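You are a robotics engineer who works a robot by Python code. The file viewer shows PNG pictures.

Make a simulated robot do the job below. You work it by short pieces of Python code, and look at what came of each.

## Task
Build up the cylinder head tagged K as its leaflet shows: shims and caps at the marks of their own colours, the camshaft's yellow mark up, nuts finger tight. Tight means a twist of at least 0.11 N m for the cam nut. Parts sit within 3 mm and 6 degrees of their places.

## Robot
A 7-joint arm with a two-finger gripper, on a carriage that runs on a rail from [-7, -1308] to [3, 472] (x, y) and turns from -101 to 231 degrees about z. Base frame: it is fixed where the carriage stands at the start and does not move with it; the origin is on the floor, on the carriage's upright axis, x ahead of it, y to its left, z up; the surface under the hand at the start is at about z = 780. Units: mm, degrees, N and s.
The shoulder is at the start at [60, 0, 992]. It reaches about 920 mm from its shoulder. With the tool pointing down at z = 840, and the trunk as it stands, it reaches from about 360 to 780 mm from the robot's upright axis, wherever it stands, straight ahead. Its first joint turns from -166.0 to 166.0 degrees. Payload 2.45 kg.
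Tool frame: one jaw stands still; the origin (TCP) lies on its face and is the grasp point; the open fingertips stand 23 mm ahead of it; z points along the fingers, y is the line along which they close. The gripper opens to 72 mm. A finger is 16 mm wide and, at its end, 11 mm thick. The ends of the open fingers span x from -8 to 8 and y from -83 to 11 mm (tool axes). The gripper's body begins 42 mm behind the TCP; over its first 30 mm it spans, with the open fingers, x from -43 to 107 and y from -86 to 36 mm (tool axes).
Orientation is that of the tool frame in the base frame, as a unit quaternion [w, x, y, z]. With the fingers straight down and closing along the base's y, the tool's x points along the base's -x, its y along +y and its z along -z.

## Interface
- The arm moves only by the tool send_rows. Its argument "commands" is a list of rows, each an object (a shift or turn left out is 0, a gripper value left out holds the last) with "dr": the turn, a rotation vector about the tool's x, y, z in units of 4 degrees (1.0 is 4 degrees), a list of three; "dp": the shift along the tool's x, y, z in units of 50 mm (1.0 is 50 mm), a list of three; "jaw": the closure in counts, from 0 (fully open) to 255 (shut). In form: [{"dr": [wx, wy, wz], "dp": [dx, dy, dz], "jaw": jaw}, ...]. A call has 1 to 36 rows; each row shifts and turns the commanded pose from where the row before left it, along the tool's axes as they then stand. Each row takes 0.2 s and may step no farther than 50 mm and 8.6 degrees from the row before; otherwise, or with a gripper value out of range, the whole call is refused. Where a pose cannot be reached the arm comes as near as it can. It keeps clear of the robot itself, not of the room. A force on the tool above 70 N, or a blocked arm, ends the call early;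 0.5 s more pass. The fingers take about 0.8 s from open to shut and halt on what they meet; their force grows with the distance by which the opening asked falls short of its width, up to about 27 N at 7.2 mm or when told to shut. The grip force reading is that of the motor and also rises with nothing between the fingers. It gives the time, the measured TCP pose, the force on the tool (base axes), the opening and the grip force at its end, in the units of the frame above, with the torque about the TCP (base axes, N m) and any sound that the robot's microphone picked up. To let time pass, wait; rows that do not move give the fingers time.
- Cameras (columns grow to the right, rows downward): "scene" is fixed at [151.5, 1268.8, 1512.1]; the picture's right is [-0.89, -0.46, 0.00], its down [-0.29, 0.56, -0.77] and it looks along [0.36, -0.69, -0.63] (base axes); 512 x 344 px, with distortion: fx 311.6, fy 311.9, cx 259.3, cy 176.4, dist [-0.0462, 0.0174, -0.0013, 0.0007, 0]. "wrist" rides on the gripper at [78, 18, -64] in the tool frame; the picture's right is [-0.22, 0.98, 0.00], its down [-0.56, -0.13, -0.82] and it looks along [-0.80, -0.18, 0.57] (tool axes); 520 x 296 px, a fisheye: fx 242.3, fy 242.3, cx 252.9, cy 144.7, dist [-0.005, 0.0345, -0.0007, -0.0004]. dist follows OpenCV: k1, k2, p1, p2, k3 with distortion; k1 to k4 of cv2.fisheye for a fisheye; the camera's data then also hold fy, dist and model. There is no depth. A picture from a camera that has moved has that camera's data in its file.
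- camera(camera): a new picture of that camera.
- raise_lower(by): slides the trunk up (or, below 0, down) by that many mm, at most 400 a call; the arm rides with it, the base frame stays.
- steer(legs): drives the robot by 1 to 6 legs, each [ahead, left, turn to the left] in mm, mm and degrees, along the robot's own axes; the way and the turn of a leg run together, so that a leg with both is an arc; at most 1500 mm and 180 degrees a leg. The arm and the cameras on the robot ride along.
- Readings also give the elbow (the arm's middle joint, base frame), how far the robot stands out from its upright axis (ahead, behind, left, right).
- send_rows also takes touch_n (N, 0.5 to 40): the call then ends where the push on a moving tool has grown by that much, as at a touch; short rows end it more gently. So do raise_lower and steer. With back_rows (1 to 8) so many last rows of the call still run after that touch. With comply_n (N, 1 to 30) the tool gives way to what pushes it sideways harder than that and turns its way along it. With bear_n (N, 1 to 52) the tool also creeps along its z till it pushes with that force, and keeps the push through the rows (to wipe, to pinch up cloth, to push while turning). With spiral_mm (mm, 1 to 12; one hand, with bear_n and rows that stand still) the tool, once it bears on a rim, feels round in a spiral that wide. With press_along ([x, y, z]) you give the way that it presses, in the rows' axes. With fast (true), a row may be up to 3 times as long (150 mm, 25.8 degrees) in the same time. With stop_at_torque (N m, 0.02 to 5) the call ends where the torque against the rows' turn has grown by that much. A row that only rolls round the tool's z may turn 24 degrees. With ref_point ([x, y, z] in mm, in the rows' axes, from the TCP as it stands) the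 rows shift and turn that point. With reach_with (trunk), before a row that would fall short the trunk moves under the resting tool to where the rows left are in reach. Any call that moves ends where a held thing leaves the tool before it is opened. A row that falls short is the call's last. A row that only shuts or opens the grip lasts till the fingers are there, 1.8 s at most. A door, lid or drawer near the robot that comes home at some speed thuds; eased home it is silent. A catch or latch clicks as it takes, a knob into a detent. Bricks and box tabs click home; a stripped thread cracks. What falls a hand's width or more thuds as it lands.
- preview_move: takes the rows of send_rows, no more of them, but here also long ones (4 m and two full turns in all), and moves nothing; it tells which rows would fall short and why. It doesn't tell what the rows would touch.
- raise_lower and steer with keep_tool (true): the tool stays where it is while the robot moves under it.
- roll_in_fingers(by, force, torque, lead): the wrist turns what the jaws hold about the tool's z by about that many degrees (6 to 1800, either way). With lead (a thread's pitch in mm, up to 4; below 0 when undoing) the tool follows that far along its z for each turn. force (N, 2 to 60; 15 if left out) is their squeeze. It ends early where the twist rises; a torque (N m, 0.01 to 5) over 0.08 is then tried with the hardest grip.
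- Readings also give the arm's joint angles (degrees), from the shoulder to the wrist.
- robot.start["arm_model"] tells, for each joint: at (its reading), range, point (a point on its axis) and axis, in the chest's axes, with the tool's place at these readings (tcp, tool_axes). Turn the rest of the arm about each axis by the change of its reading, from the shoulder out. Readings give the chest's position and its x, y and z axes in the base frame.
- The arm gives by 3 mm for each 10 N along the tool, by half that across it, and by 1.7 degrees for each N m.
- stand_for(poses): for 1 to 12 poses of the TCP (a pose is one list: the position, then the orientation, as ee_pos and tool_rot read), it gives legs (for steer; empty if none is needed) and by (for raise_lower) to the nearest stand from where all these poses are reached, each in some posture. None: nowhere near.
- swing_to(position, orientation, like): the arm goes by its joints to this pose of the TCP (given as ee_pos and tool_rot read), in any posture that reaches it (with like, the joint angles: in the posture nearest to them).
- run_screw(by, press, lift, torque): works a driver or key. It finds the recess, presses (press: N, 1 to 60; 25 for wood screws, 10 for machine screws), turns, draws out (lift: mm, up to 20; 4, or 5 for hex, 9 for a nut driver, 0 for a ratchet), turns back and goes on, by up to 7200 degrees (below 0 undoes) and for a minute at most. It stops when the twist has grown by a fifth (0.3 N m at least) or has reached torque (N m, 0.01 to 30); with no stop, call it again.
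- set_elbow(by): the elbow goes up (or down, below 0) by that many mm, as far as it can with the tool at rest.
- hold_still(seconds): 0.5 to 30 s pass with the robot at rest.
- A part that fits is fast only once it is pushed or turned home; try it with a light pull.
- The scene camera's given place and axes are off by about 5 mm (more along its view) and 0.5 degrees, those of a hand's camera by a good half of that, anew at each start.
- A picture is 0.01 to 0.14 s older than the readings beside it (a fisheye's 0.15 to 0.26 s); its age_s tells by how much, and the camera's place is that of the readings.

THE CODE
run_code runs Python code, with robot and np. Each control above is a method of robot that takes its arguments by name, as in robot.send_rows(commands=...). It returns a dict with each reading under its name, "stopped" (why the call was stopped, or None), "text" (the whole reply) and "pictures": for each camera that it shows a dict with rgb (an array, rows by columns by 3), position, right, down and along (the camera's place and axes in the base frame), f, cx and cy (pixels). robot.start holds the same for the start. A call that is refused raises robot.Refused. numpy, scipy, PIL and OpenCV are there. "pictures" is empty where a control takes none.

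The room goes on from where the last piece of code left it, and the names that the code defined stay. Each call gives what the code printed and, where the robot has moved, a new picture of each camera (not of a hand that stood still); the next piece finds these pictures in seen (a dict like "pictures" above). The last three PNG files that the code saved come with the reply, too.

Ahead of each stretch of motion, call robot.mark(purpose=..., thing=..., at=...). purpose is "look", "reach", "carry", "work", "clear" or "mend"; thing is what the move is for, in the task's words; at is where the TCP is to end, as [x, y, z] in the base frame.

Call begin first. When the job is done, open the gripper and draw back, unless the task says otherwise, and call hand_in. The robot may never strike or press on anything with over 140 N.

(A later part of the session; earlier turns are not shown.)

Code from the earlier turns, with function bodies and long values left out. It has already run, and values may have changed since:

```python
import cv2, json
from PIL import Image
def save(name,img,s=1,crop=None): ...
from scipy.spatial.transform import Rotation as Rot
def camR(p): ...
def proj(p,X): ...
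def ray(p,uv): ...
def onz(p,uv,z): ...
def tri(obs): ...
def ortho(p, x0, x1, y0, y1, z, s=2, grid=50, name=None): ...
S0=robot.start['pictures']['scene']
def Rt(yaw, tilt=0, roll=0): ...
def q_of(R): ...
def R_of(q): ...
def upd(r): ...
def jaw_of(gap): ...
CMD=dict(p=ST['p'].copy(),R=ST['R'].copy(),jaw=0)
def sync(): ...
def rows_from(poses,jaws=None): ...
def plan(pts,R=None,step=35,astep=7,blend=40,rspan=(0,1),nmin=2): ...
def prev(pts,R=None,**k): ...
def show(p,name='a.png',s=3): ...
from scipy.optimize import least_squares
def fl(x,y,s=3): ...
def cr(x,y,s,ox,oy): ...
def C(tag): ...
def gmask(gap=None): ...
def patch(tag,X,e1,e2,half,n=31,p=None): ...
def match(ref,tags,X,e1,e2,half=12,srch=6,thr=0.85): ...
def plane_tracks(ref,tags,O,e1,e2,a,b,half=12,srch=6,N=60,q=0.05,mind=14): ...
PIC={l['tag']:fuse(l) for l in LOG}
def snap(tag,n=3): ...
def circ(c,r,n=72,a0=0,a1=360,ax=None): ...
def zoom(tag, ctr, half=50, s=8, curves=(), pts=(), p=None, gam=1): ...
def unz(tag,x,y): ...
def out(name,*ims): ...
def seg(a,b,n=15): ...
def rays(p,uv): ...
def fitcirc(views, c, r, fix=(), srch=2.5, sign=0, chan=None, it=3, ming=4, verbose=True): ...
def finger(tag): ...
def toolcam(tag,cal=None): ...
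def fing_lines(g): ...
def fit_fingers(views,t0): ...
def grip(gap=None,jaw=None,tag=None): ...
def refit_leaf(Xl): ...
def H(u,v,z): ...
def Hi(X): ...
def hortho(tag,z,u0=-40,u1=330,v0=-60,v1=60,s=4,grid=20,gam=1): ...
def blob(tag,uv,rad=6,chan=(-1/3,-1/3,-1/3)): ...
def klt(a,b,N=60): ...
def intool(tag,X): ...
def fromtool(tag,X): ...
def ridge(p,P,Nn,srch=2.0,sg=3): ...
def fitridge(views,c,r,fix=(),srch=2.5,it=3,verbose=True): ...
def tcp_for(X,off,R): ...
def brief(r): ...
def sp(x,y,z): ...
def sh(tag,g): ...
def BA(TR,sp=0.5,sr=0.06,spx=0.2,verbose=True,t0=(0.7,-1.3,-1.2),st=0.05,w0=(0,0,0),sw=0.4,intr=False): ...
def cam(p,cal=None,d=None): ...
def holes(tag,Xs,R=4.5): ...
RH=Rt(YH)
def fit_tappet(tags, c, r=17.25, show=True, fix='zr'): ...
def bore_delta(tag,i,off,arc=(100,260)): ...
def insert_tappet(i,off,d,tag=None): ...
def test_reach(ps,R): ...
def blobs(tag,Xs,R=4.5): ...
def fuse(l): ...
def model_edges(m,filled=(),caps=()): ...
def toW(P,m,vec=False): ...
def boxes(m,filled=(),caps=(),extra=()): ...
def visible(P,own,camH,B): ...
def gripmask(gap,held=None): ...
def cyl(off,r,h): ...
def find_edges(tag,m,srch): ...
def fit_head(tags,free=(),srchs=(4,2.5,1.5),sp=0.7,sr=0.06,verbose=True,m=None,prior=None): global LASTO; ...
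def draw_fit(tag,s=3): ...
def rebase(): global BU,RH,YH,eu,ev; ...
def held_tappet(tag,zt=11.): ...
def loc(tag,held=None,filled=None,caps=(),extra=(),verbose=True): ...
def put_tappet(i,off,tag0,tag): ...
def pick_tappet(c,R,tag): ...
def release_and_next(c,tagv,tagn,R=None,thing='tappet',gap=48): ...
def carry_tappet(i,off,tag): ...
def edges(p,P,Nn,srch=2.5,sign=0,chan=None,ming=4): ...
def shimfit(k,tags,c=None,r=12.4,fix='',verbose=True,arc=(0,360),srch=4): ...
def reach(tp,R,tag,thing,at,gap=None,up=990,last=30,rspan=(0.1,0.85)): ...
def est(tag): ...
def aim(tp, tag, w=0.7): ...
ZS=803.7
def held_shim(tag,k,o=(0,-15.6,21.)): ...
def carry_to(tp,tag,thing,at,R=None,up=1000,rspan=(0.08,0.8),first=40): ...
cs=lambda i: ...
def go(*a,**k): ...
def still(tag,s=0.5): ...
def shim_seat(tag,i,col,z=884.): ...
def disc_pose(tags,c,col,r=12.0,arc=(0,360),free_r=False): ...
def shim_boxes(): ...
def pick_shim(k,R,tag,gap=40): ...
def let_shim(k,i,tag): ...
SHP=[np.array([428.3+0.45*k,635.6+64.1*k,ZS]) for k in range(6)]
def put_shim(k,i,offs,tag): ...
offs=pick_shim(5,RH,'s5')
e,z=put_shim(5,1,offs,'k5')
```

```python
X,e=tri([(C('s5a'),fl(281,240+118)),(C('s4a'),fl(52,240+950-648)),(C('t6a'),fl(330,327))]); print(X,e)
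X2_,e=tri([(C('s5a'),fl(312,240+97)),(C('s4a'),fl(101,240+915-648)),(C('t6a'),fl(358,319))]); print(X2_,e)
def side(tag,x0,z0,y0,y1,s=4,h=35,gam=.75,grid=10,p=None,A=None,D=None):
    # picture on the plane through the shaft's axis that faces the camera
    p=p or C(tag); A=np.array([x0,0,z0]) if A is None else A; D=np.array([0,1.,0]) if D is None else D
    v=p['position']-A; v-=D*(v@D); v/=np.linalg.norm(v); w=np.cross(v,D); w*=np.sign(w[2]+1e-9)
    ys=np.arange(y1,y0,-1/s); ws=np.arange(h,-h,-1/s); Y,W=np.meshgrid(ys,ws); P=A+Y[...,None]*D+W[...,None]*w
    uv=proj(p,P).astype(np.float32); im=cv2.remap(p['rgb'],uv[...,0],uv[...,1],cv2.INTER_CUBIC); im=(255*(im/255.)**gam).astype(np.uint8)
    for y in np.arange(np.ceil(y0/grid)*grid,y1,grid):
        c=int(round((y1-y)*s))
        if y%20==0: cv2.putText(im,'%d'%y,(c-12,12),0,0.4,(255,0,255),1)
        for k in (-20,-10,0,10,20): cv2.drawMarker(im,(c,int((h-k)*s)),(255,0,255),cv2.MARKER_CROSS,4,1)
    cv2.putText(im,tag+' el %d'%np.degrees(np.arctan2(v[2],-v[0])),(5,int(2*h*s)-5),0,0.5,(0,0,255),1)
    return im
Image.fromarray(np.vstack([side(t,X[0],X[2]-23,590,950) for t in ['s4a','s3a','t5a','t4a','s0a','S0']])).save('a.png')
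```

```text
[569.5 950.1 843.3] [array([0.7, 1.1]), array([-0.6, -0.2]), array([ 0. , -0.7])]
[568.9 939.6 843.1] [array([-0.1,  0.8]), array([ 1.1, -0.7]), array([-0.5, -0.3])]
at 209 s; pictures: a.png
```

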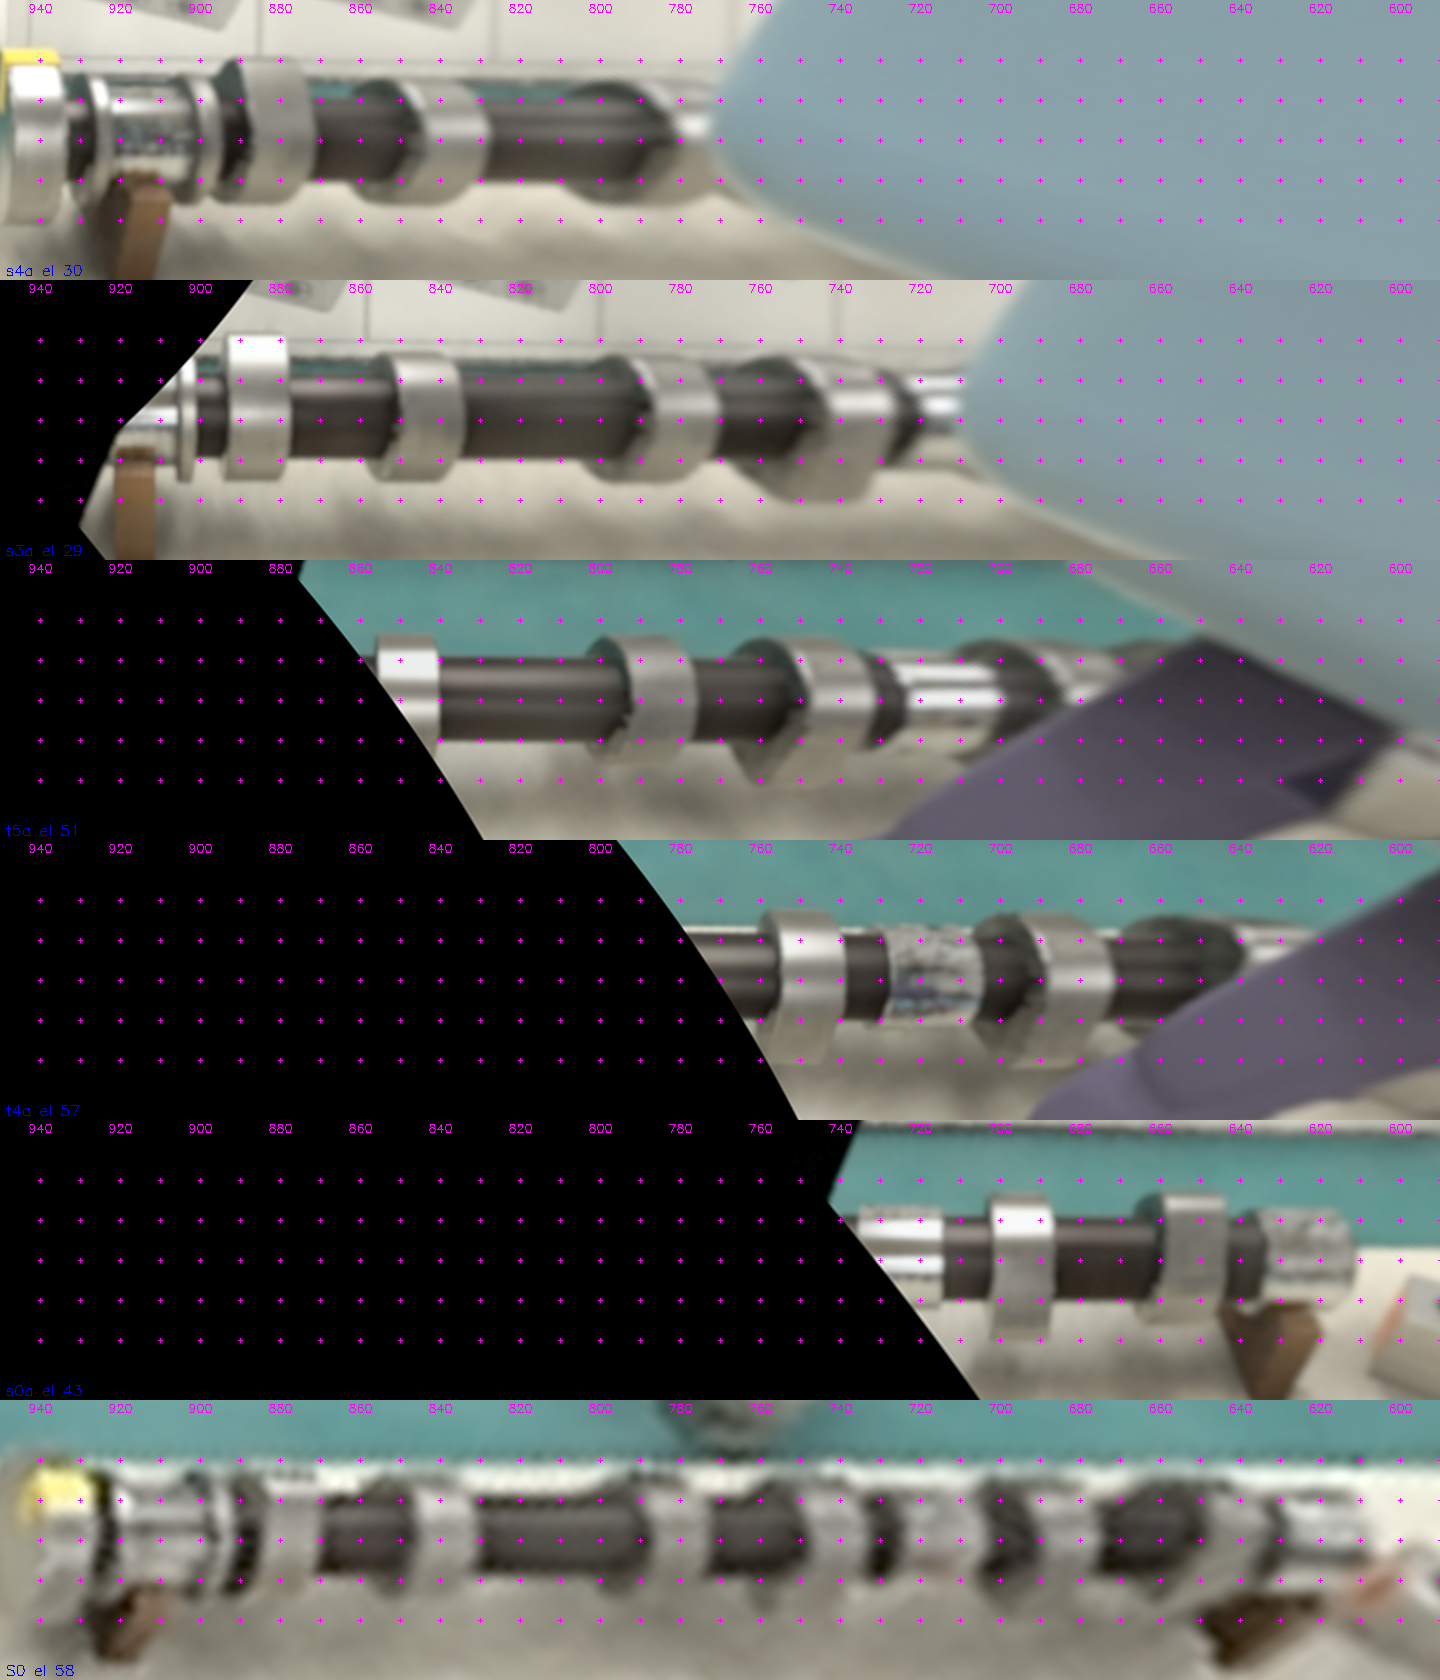

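```python
RC=Rt(-90)
tp=np.array([569.3+21,791,885.])
reach(tp,RC,'m1','camshaft',tp-[0,0,50],gap=52,up=985,last=40)
show(PIC['m1'],'a.png')
```

```text
t 212.8 pos [590.3, 790.6, 884.6] H [-352.1  322.7  884.6] err [ 0.  -0.4 -0.4] rerr [0.08, -0.08, -0.16] F [-0.4, -0.5, 0.5] T [0.01, 0.04, -0.01] gap 51.6 gf 0.0
   > mean force: [0.69, 0.36, -0.14]
at 213 s; pictures: scene, wrist, a.png
```

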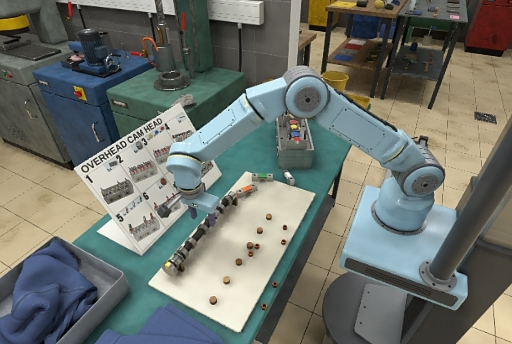

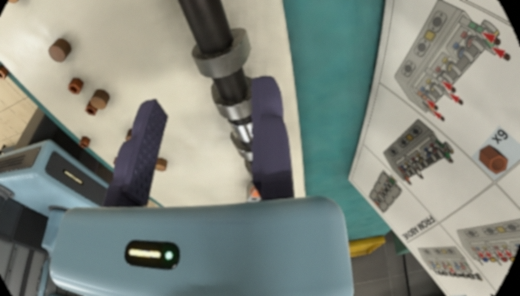

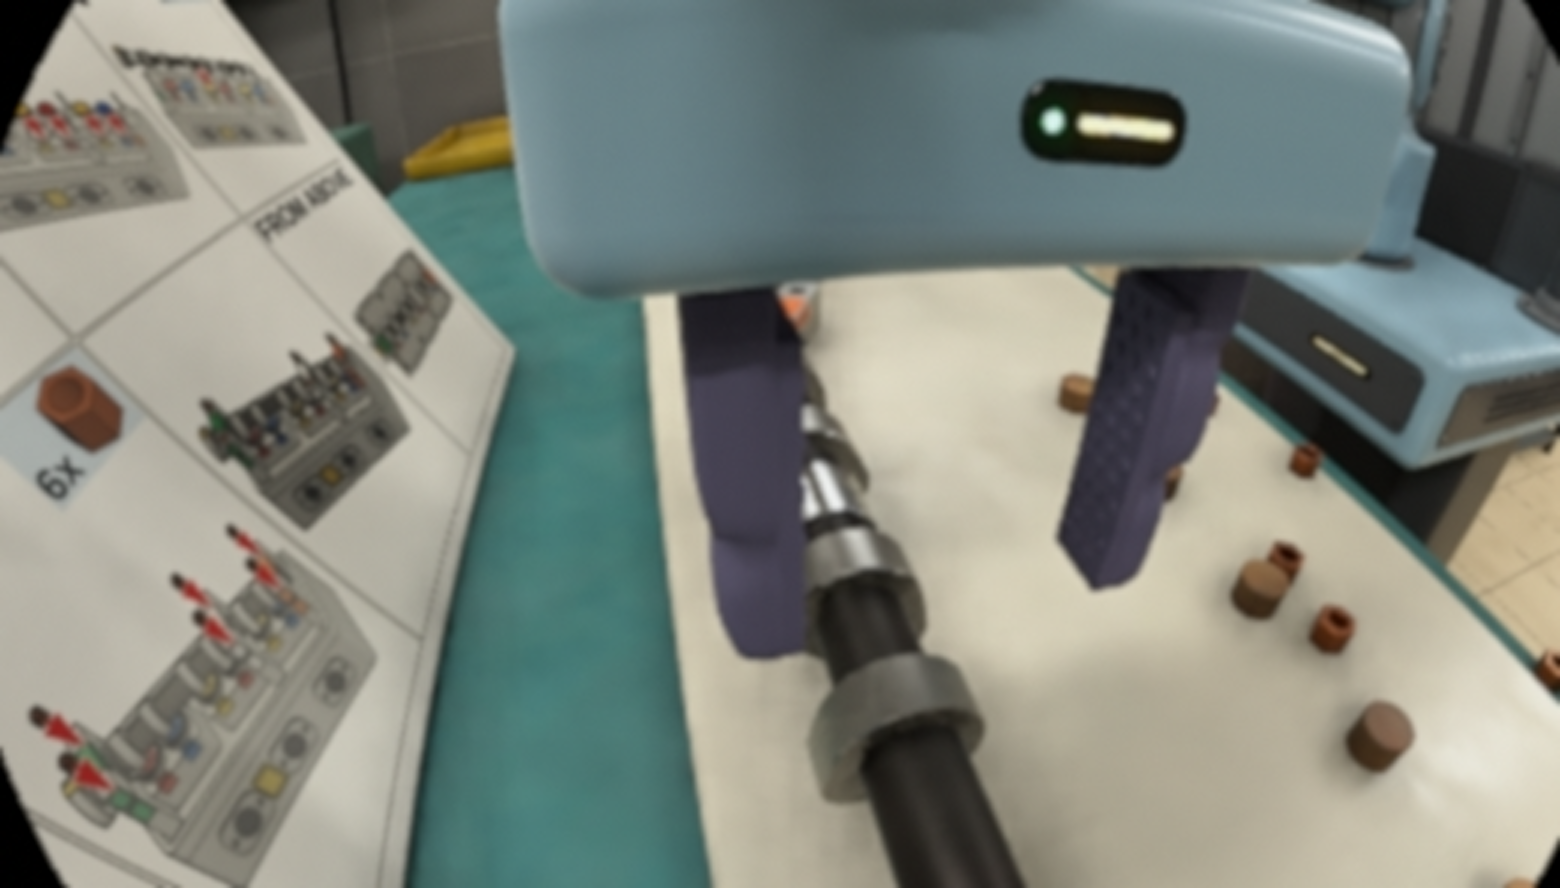

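```python
def yplane(tag,y,x0=569.3,z0=820.5,h=32,s=8,rs=(10.5,15.5)):
    p=C(tag); g=np.arange(h,-h,-1/s); Xx,Z=np.meshgrid(g,g); P=np.stack([x0+Xx,np.full(Xx.shape,float(y)),z0+Z],-1)
    uv=proj(p,P).astype(np.float32); im=cv2.remap(p['rgb'],uv[...,0],uv[...,1],cv2.INTER_CUBIC); im=(255*(im/255.)**.7).astype(np.uint8)
    for r in rs:
        for a in np.arange(0,360,7.5): cv2.circle(im,(int((h+r*np.cos(np.radians(a)))*s),int((h+r*np.sin(np.radians(a)))*s)),1,(255,0,255),-1)
    cv2.drawMarker(im,(h*s,h*s),(255,0,255),cv2.MARKER_CROSS,9,1); cv2.line(im,(h*s,0),(h*s,20),(255,0,255),1); cv2.putText(im,tag+' y%d (+x left)'%y,(5,15),0,.5,(0,0,255),1)
    return im
out('a.png',yplane('m1',797.5),yplane('m1',758.5),yplane('s5a',948,rs=(22,)))
def shaft_fit(segs,x0,z0,r=10.5,fixz=False,srch=2.5):
    # silhouettes of the plain shaft: segs = (tag,y0,y1,sides)
    x=np.array([x0,z0,0,0,r],float)
    for it in range(3):
        obs=[]
        for tag,y0,y1,sides in segs:
            p=C(tag); D=np.array([x[2],1,x[3]]); D/=np.linalg.norm(D); A=np.array([x[0],790,x[1]]); v=p['position']-A; v-=D*(v@D); L=np.linalg.norm(v); v/=L; w=np.cross(v,D); w*=np.sign(w[0])
            for s in sides:
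                n=s*w*np.sqrt(1-(x[4]/L)**2)+v*x[4]/L; P=A+(np.linspace(y0,y1,10)-790)[:,None]*D+n*x[4]
                e,ok,g=edges(p,P,np.tile(n,(10,1)),srch if it==0 else 1.5,1,ming=1.5); obs.append((p['position'],rays(p,e[ok]),s,w,tag))
        def f(y,split=False):
            D=np.array([y[2],1,y[3]]);D/=np.linalg.norm(D);A=np.array([y[0],790,y[1]]);o=[]
            for c,d,s,w,tag in obs:
                n=np.cross(d,D); n/=np.linalg.norm(n,axis=1)[:,None]; n*=np.sign(n@w)[:,None]*s; o.append(n@(c-A)-y[4])
            return o if split else np.r_[np.concatenate(o),y[2]*30,y[3]*60]
        x=least_squares(f,x,loss='soft_l1',f_scale=0.4).x
    print([(o[4],o[2],round(float(np.median(r)),2)) for o,r in zip(obs,f(x,True)) if len(r)])
    return x
sx=shaft_fit([('m1',799,815,(1,-1)),('m1',765,778,(-1,)),('t5a',808,838,(1,-1)),('t5c',808,825,(1,-1)),('s3a',808,830,(1,-1)),('s3a',862,876,(1,-1)),('s0a',668,684,(1,-1)),('s4a',812,828,(1,-1))],569.3,820.5); print(sx.round(4).tolist())
```

```text
[('m1', 1, 0.02), ('m1', -1, -0.0), ('m1', -1, 0.06), ('t5a', 1, 0.01), ('t5a', -1, -0.42), ('t5c', 1, -0.25), ('t5c', -1, 0.01), ('s3a', 1, 1.24), ('s3a', -1, 0.13), ('s3a', 1, -0.0), ('s3a', -1, -0.21), ('s0a', 1, 0.0), ('s0a', -1, -0.14), ('s4a', 1, -1.05), ('s4a', -1, 0.97)]
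[568.2063, 821.822, 0.0008, 0.0009, 10.8281]
at 213 s; pictures: a.png
```

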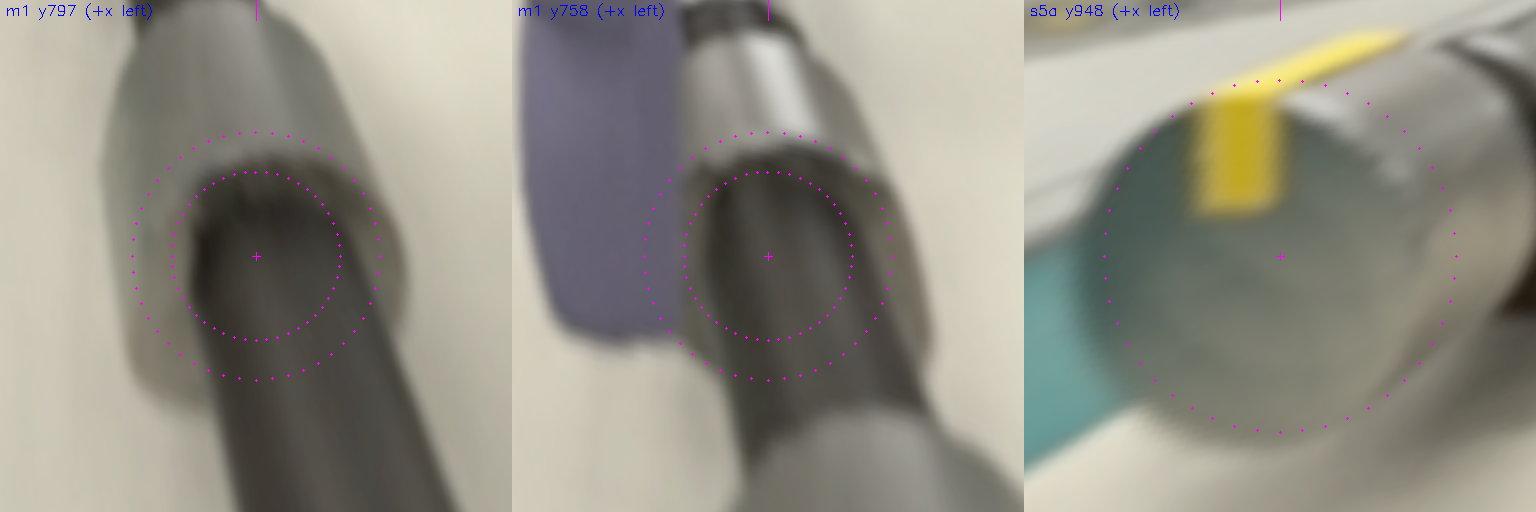

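```python
CX,CZ=568.2,821.8
def unroll(tag,r,y0,y1,s=5,a=25,A=None,D=None,W=None,Z=None):
    # picture on a cylinder about the shaft's axis, +-a degrees round the line facing the camera
    p=C(tag); A=np.array([CX,0,CZ]) if A is None else A; D=np.array([0,1.,0]) if D is None else D
    v=p['position']-A; v-=D*(v@D); v/=np.linalg.norm(v); w=np.cross(v,D)
    ys=np.arange(y1,y0,-1/s); an=np.radians(np.linspace(-a,a,70)); Y,An=np.meshgrid(ys,an); P=A+Y[...,None]*D+r*(np.cos(An)[...,None]*v+np.sin(An)[...,None]*w)
    uv=proj(p,P).astype(np.float32); im=cv2.remap(p['rgb'],uv[...,0],uv[...,1],cv2.INTER_CUBIC); im=(255*(im/255.)**.7).astype(np.uint8)
    im=np.vstack([np.full((24,im.shape[1],3),255,np.uint8),im])
    for y in np.arange(np.ceil(y0/2)*2,y1,2):
        c=int(round((y1-y)*s)); cv2.line(im,(c,24-(9 if y%10==0 else 4)),(c,24),(0,0,0),1)
        if y%10==0: cv2.putText(im,'%d'%y,(c-12,11),0,0.38,(200,0,200),1)
    cv2.putText(im,tag+' r%g'%r,(5,88),0,0.45,(0,0,255),1)
    return im
Image.fromarray(np.vstack([unroll(t,r,660,960) for t,r in [('m1',15.5),('t5a',15.5),('t5c',15.5),('t4a',15.5),('t4a',12.5),('s3a',15.5),('s3b',15.5),('s4a',16),('s4b',16),('t6a',16),('t6a',22)]])).save('a.png')
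out('b.png',yplane('m1',799,CX,CZ),yplane('m1',760,CX,CZ),yplane('s5a',951.5,CX,CZ,rs=(22,)))
```

```text
at 213 s; pictures: a.png, b.png
```

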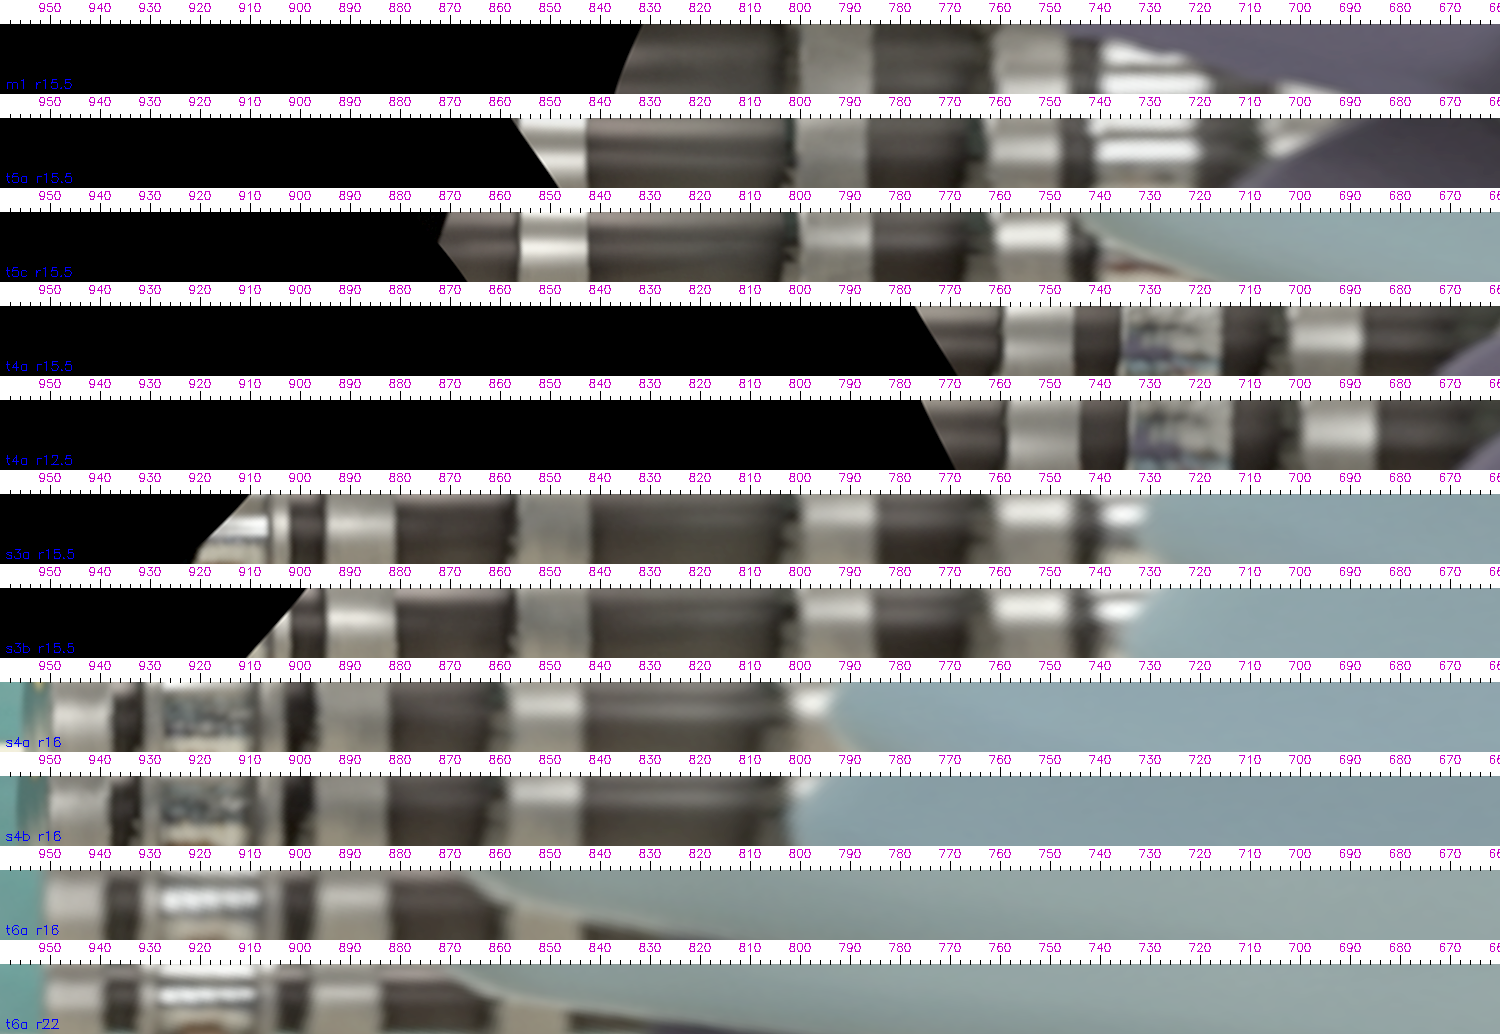

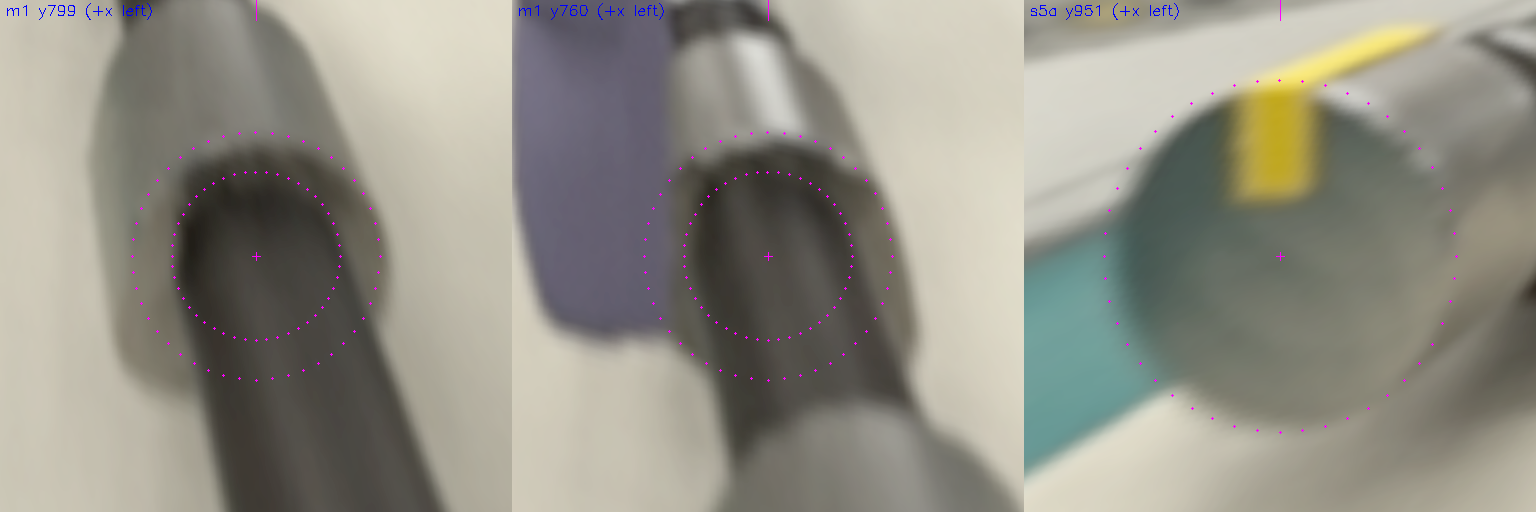

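```python
ROLL=8.
def rolled(R,a): 
    return R@Rot.from_euler('x',a,degrees=True).as_matrix()
RCt=rolled(RC,-ROLL); print(RCt[:,2],RCt[:,1])
if RCt[0,2]<0: ROLL=-ROLL; RCt=rolled(RC,-ROLL); print('flip',RCt[:,2])
AX=np.array([CX,792.8,CZ])
tp=tcp_for(AX,(-1.0,-17.2,12),RCt); print(tp)
robot.mark(purpose='reach',thing='camshaft',at=tp.tolist())
go([tp-RCt[:,2]*32+RCt[:,1]*3,tp-RCt[:,2]*10+RCt[:,1]*2,tp],RCt,tag='m2',step=12,blend=10,rspan=(0,0.45),gap=46)
print(intool('m2',AX))
show(PIC['m2'],'a.png')
out('b.png',yplane('m2',799.5,CX,CZ),yplane('m2',760.7,CX,CZ))
```

```text
[ 0.1  0.  -1. ] [1.  0.  0.1]
[583.6 793.8 836.1]
t 215.1 pos [584.2, 793.6, 835.0] H [-357.6  318.6  835. ] err [ 0.6 -0.2 -1.1] rerr [-0.06, 0.13, -0.25] F [3.6, 0.2, 1.2] T [0.05, -0.02, 0.02] gap 45.5 gf 0.0
   > mean force: [3.27, 0.23, 2.57]
[ -0.5 -17.9  10.9]
at 215 s; pictures: scene, wrist, a.png, b.png
```

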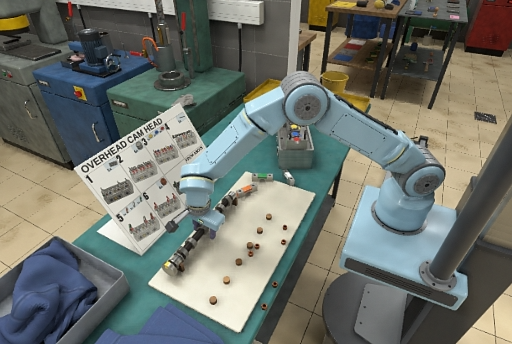

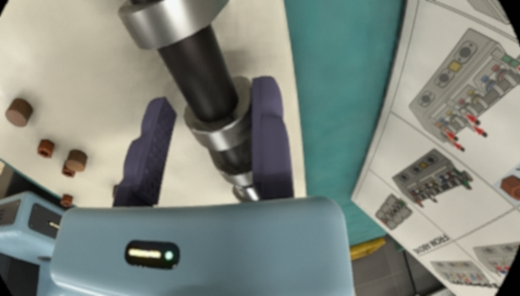

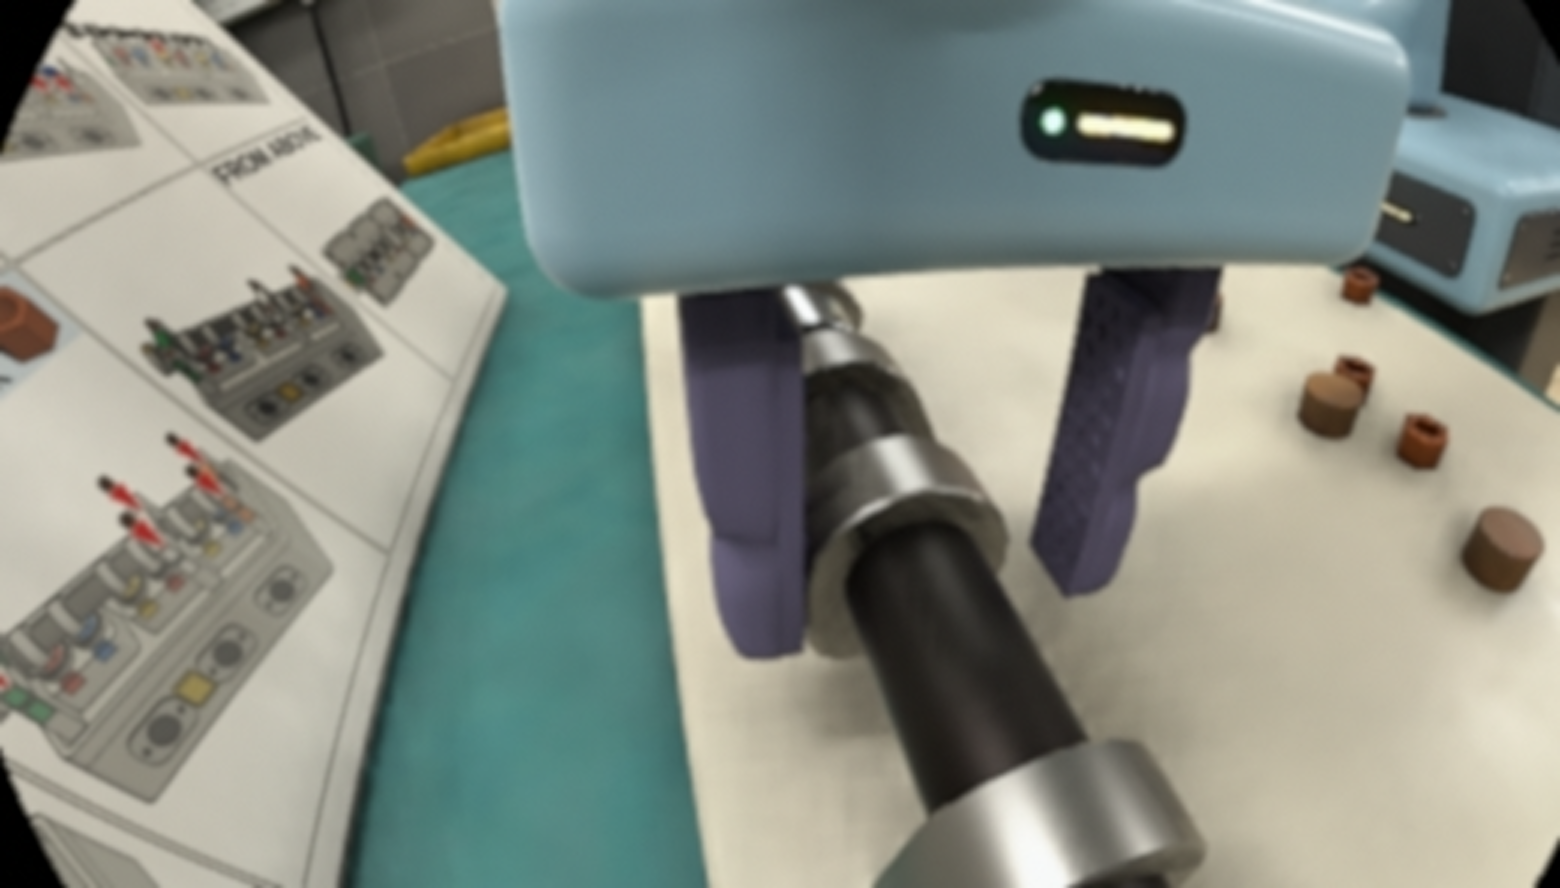

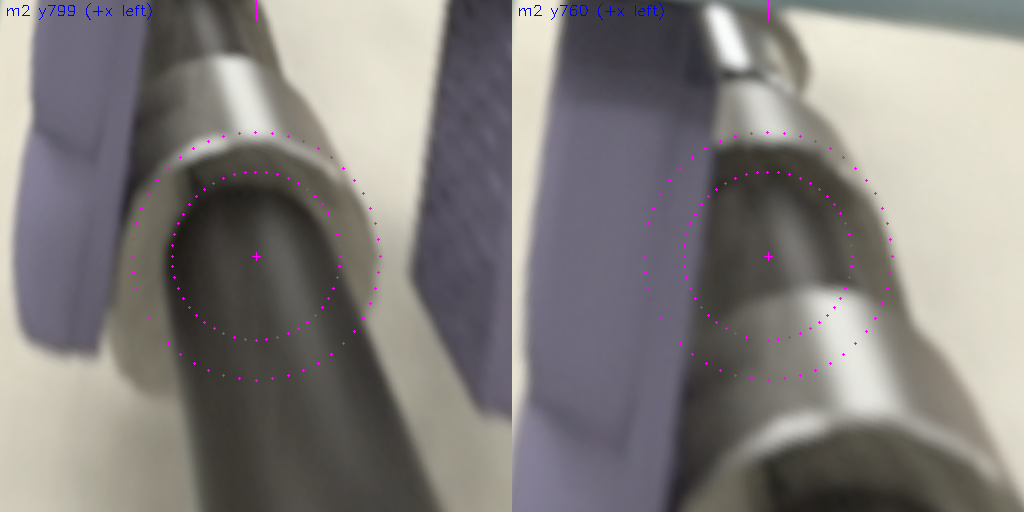

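```python
def scene(n=3):
    ps=[robot.camera(camera='scene')['pictures']['scene'] for i in range(n)]
    p=dict(ps[-1]); p['rgb']=np.mean([q['rgb'] for q in ps],0).round().astype(np.uint8); return p
def ycent(p,uv,rad=7):
    im=p['rgb'].astype(float); c=(im@np.array([.5,.5,-1]))/(im.mean(2)+20); yy,xx=np.mgrid[:im.shape[0],:im.shape[1]]; w=np.clip(c-0.25,0,None)*(np.hypot(xx-uv[0],yy-uv[1])<rad)
    return np.array([(w*xx).sum(),(w*yy).sum()])/w.sum()
u0=ycent(S0,cr(167,628,6,140,160)); PIC['S1']=scene(); print(u0.round(2).tolist(),ycent(PIC['S1'],u0).round(2).tolist())
grip(jaw=255); still('m3')
PIC['S2']=scene(); print(ycent(PIC['S2'],u0).round(2).tolist())
robot.mark(purpose='carry',thing='camshaft',at=H(124,15,916).tolist())
r=go([CMD['p']+[0,0,14]],RCt,step=3,tag='m4',bias=0); print(r['text'])
PIC['S3']=scene()
out('a.png',*[zoom(t,[568,790,825],(55,60),4) for t in ['S0','S2','S3']])
out('b.png',yplane('m3',799.5,CX,CZ),zoom('m4',(218,100),(60,90),3,gam=.7),zoom('m3',(218,100),(60,90),3,gam=.7))
```

```text
[167.04, 263.86] [166.36, 263.82]
t 215.9 pos [584.2, 793.6, 834.8] H [-357.6  318.6  834.8] err [ 0.4 -0.1 -0.9] rerr [-0.14, 0.22, -0.25] F [3.5, -0.9, 2.9] T [0.07, -0.04, -0.08] gap 32.2 gf 26.8
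   > mean force: [3.11, -0.38, 2.53]
t 216.4 pos [584.2, 793.6, 834.8] H [-357.6  318.6  834.8] err [ 0.4 -0.1 -0.9] rerr [-0.14, 0.22, -0.25] F [3.8, -0.8, 2.8] T [0.07, -0.03, 0.0] gap 32.2 gf 26.5
   > mean force: [3.84, -1.03, 2.65]
[166.36, 263.81]
t 219.4 pos [584.7, 794.5, 850.8] H [-358.1  319.5  850.8] err [0.9 0.8 1.1] rerr [-0.14, 0.05, -0.25] F [-0.5, -0.7, -13.4] T [0.03, -0.18, -0.01] gap 32.2 gf 26.5
   > mean force: [0.25, 0.1, -13.28]
clock: 219.4
ee_pos: [584.7, 794.5, 850.8]
tool_rot: [0.05, 0.707, 0.704, 0.048]
force: [-0.5, -0.7, -13.4]
mean force: [0.25, 0.1, -13.28]
wrist_torque: [0.03, -0.18, -0.01]
finger_gap: 32.2
grip_force: 26.5
joint angles: [-30.3, 49.5, 4.2, 84.6, -24.2, 46.3, 120.3]
elbow: [346.5, 639.8, 1229.2]
joints allow a turn about the tool's z of: [160.0, -310.0]
trunk travel left (down, up): [-477.0, 113.0]
robot x, y, heading: [1.1, 468.3, 0.1]
stands out: [622.0, 228.0, 428.0, 1988.0]
chest position: [2.2, 468.7, 992.2]
chest axes: [[1.0, 0.0072, -0.0005], [-0.0072, 1.0, -0.0003], [0.0005, 0.0003, 1.0]]
at 219 s; pictures: scene, wrist, a.png, b.png
```

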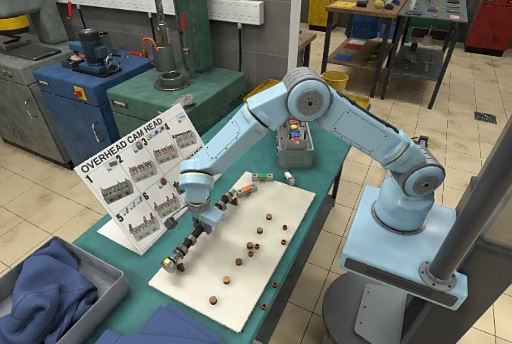

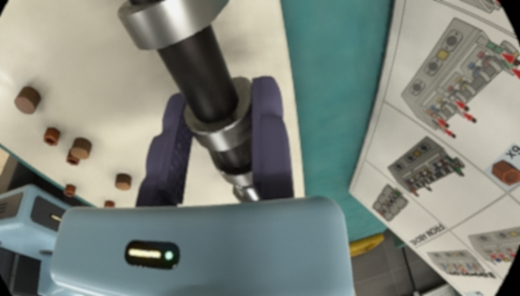

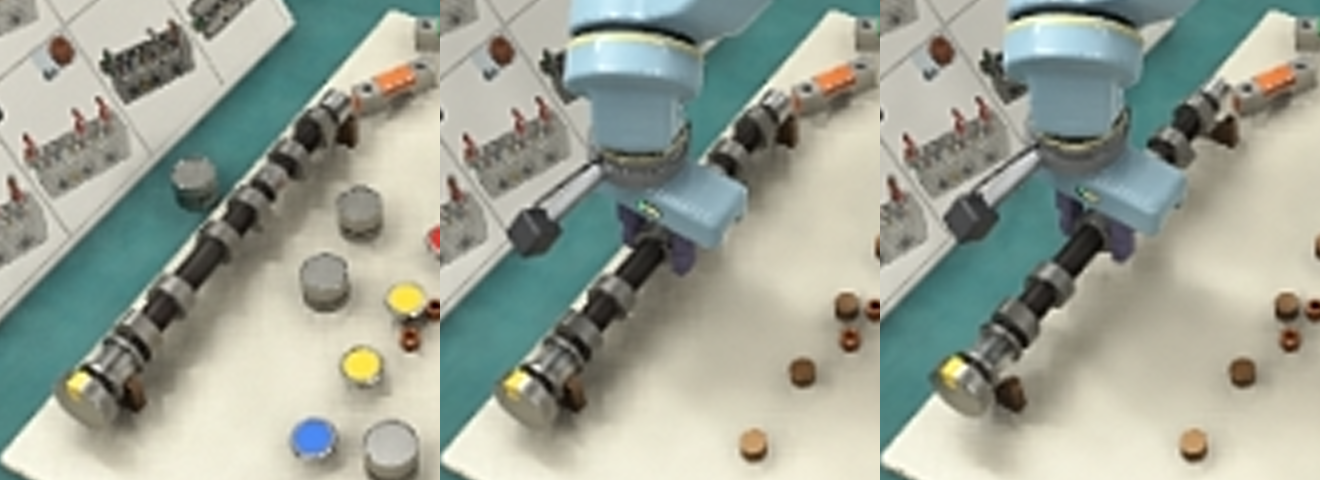

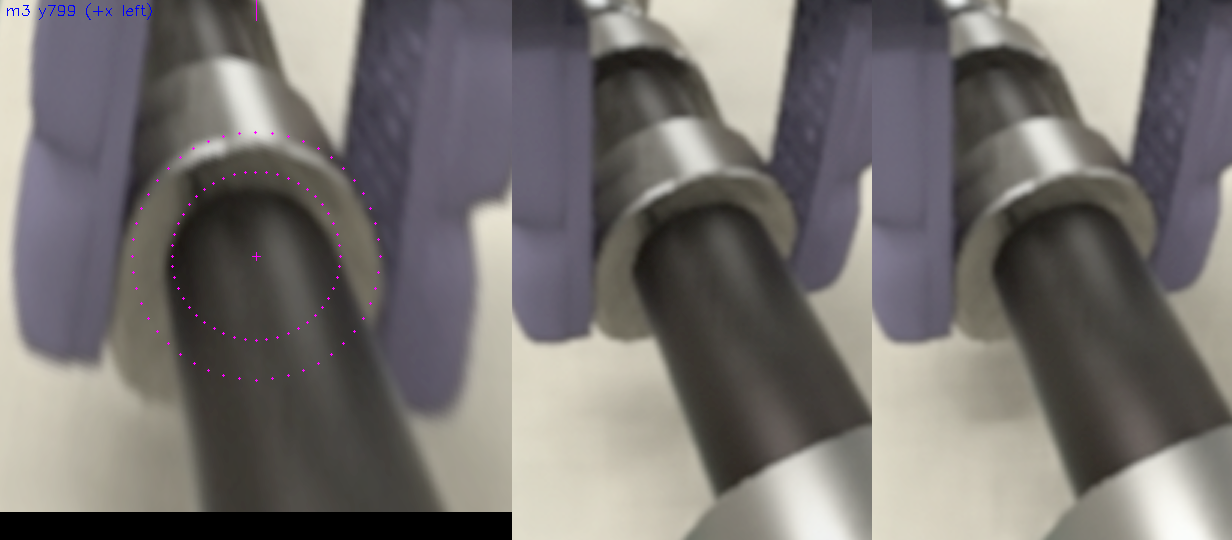

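```python
def shiftof(a,b,box):
    x0,y0,x1,y1=box; A=cv2.cvtColor(a['rgb'],cv2.COLOR_RGB2GRAY).astype(np.float32); B=cv2.cvtColor(b['rgb'],cv2.COLOR_RGB2GRAY).astype(np.float32)
    W=np.array([[1,0,x0],[0,1,y0]],np.float32); cc,W=cv2.findTransformECC(A[y0:y1,x0:x1],B,W,cv2.MOTION_TRANSLATION,(3,100,1e-6),None,1); return (W[:,2]-[x0,y0]).round(2).tolist(),round(cc,3)
print('static',shiftof(S0,PIC['S2'],(255,280,280,312)),shiftof(S0,PIC['S2'],(105,180,150,240)),'disc low',shiftof(S0,PIC['S2'],(160,268,178,280)),'collars',shiftof(S0,PIC['S2'],(172,248,190,264)))
out('a.png',*[zoom(t,(171,266),(13,13),20) for t in ['S0','S1','S2']])
ims=[]
for t in ['s5a','s5b','s5c']:
    im=yplane(t,951.5,CX,CZ,h=26,s=10,rs=(21,)); ims.append(im)
out('b.png',*ims)
```

```text
static ([-0.04, -0.06], 0.987) ([-0.0, 0.01], 0.995) disc low ([0.11, 0.13], 0.997) collars ([-0.01, 0.04], 0.937)
at 219 s; pictures: a.png, b.png
```

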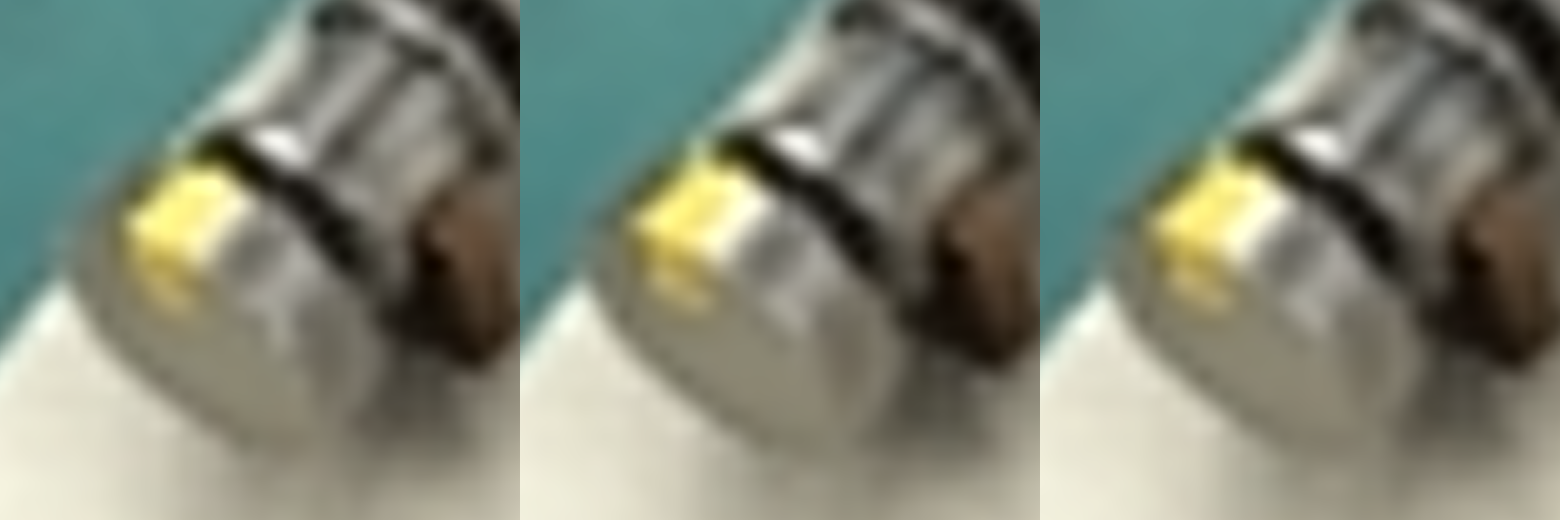

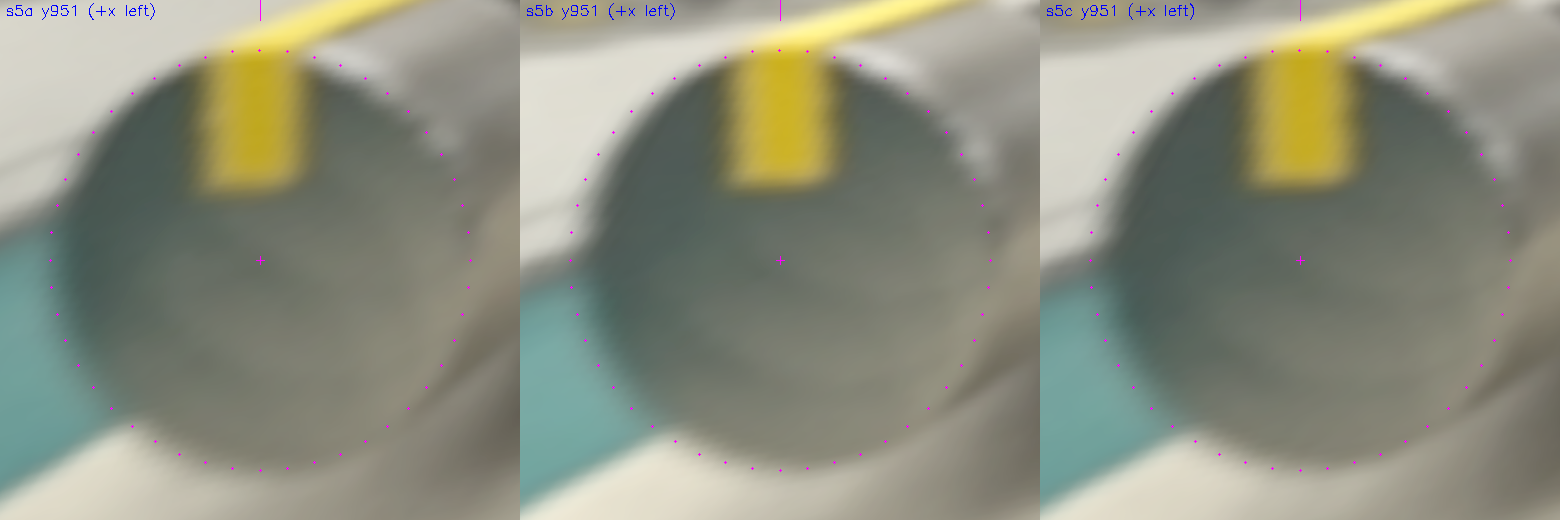

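```python
def held_cam(tag,o0,verbose=True):
    # o = point of the axis at the third lobe's middle, tool frame; plus slopes dy/dx, dz/dx
    p=toolcam(tag); x=np.r_[o0,0,0].astype(float)
    RSH,RL=10.9,15.2
    def geo(x):
        D=np.array([1,x[3],x[4]]);D/=np.linalg.norm(D); A=x[:3]; v=p['position']-A; v-=D*(v@D); L=np.linalg.norm(v); v/=L; w=np.cross(v,D); w*=np.sign(w[1]); return A,D,v,w,L
    def feats(x):
        A,D,v,w,L=geo(x); F=[]
        for s,a,b in [(1,14,38),(-1,18,40)]:
            n=s*w*np.sqrt(1-(RSH/L)**2)+v*RSH/L; F.append((A+np.linspace(a,b,14)[:,None]*D+n*RSH,np.tile(n,(14,1)),1))
        for xx,sg,a0,a1,sign in [(49.9,-1,-50,10,-1),(-7,-1,-25,15,-1),(-32,1,-20,10,-1),(7,1,-40,10,-1)]:
            an=np.radians(np.linspace(a0,a1,10)); P=A+xx*D+RL*(np.cos(an)[:,None]*v+np.sin(an)[:,None]*w); F.append((P,np.tile(sg*D,(10,1)),sign))
        return F
    for it in range(3):
        obs=[]
        for P,Nn,sign in feats(x):
            e,ok,g=edges(p,P,Nn,3 if it==0 else 1.5,sign,ming=1.0); a=proj(p,P); tg=np.gradient(a,axis=0); n=np.c_[-tg[:,1],tg[:,0]]; n/=np.linalg.norm(n,axis=1)[:,None]; obs.append((e,ok,n))
        def f(y,split=False):
            o=[((e-proj(p,F[0]))*n).sum(1)[ok] for F,(e,ok,n) in zip(feats(y),obs)]
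            return o if split else np.r_[np.concatenate(o),y[3]*100,y[4]*200,(y[2]-o0[2])*1.5]
        x=least_squares(f,x,loss='soft_l1',f_scale=0.5).x
    if verbose: print(tag,x[:3].round(2).tolist(),'deg',np.degrees(x[3:]).round(2).tolist(),[round(float(np.median(r)),1) if len(r) else None for r in f(x,True)])
    return x,[F[0] for F in feats(x)],p
for t in ['m2','m3','m4']: xc,F,p=held_cam(t,[-0.5,-17.5,11.3])
out('a.png',zoom('m4',(205,90),(95,92),5,F,p=p,gam=.7))
```

```text
m2 [-1.24, -17.19, 12.21] deg [-0.02, 0.79] [-0.2, 0.1, -0.0, -0.2, 0.2, -0.2]
m3 [-1.44, -16.95, 12.15] deg [-0.44, 0.6] [-0.2, 0.2, -0.1, -0.3, 0.3, 0.1]
m4 [-1.04, -16.94, 11.79] deg [-0.04, 0.44] [-0.1, 0.1, -0.0, -0.2, 0.2, -0.0]
at 219 s; pictures: a.png
```

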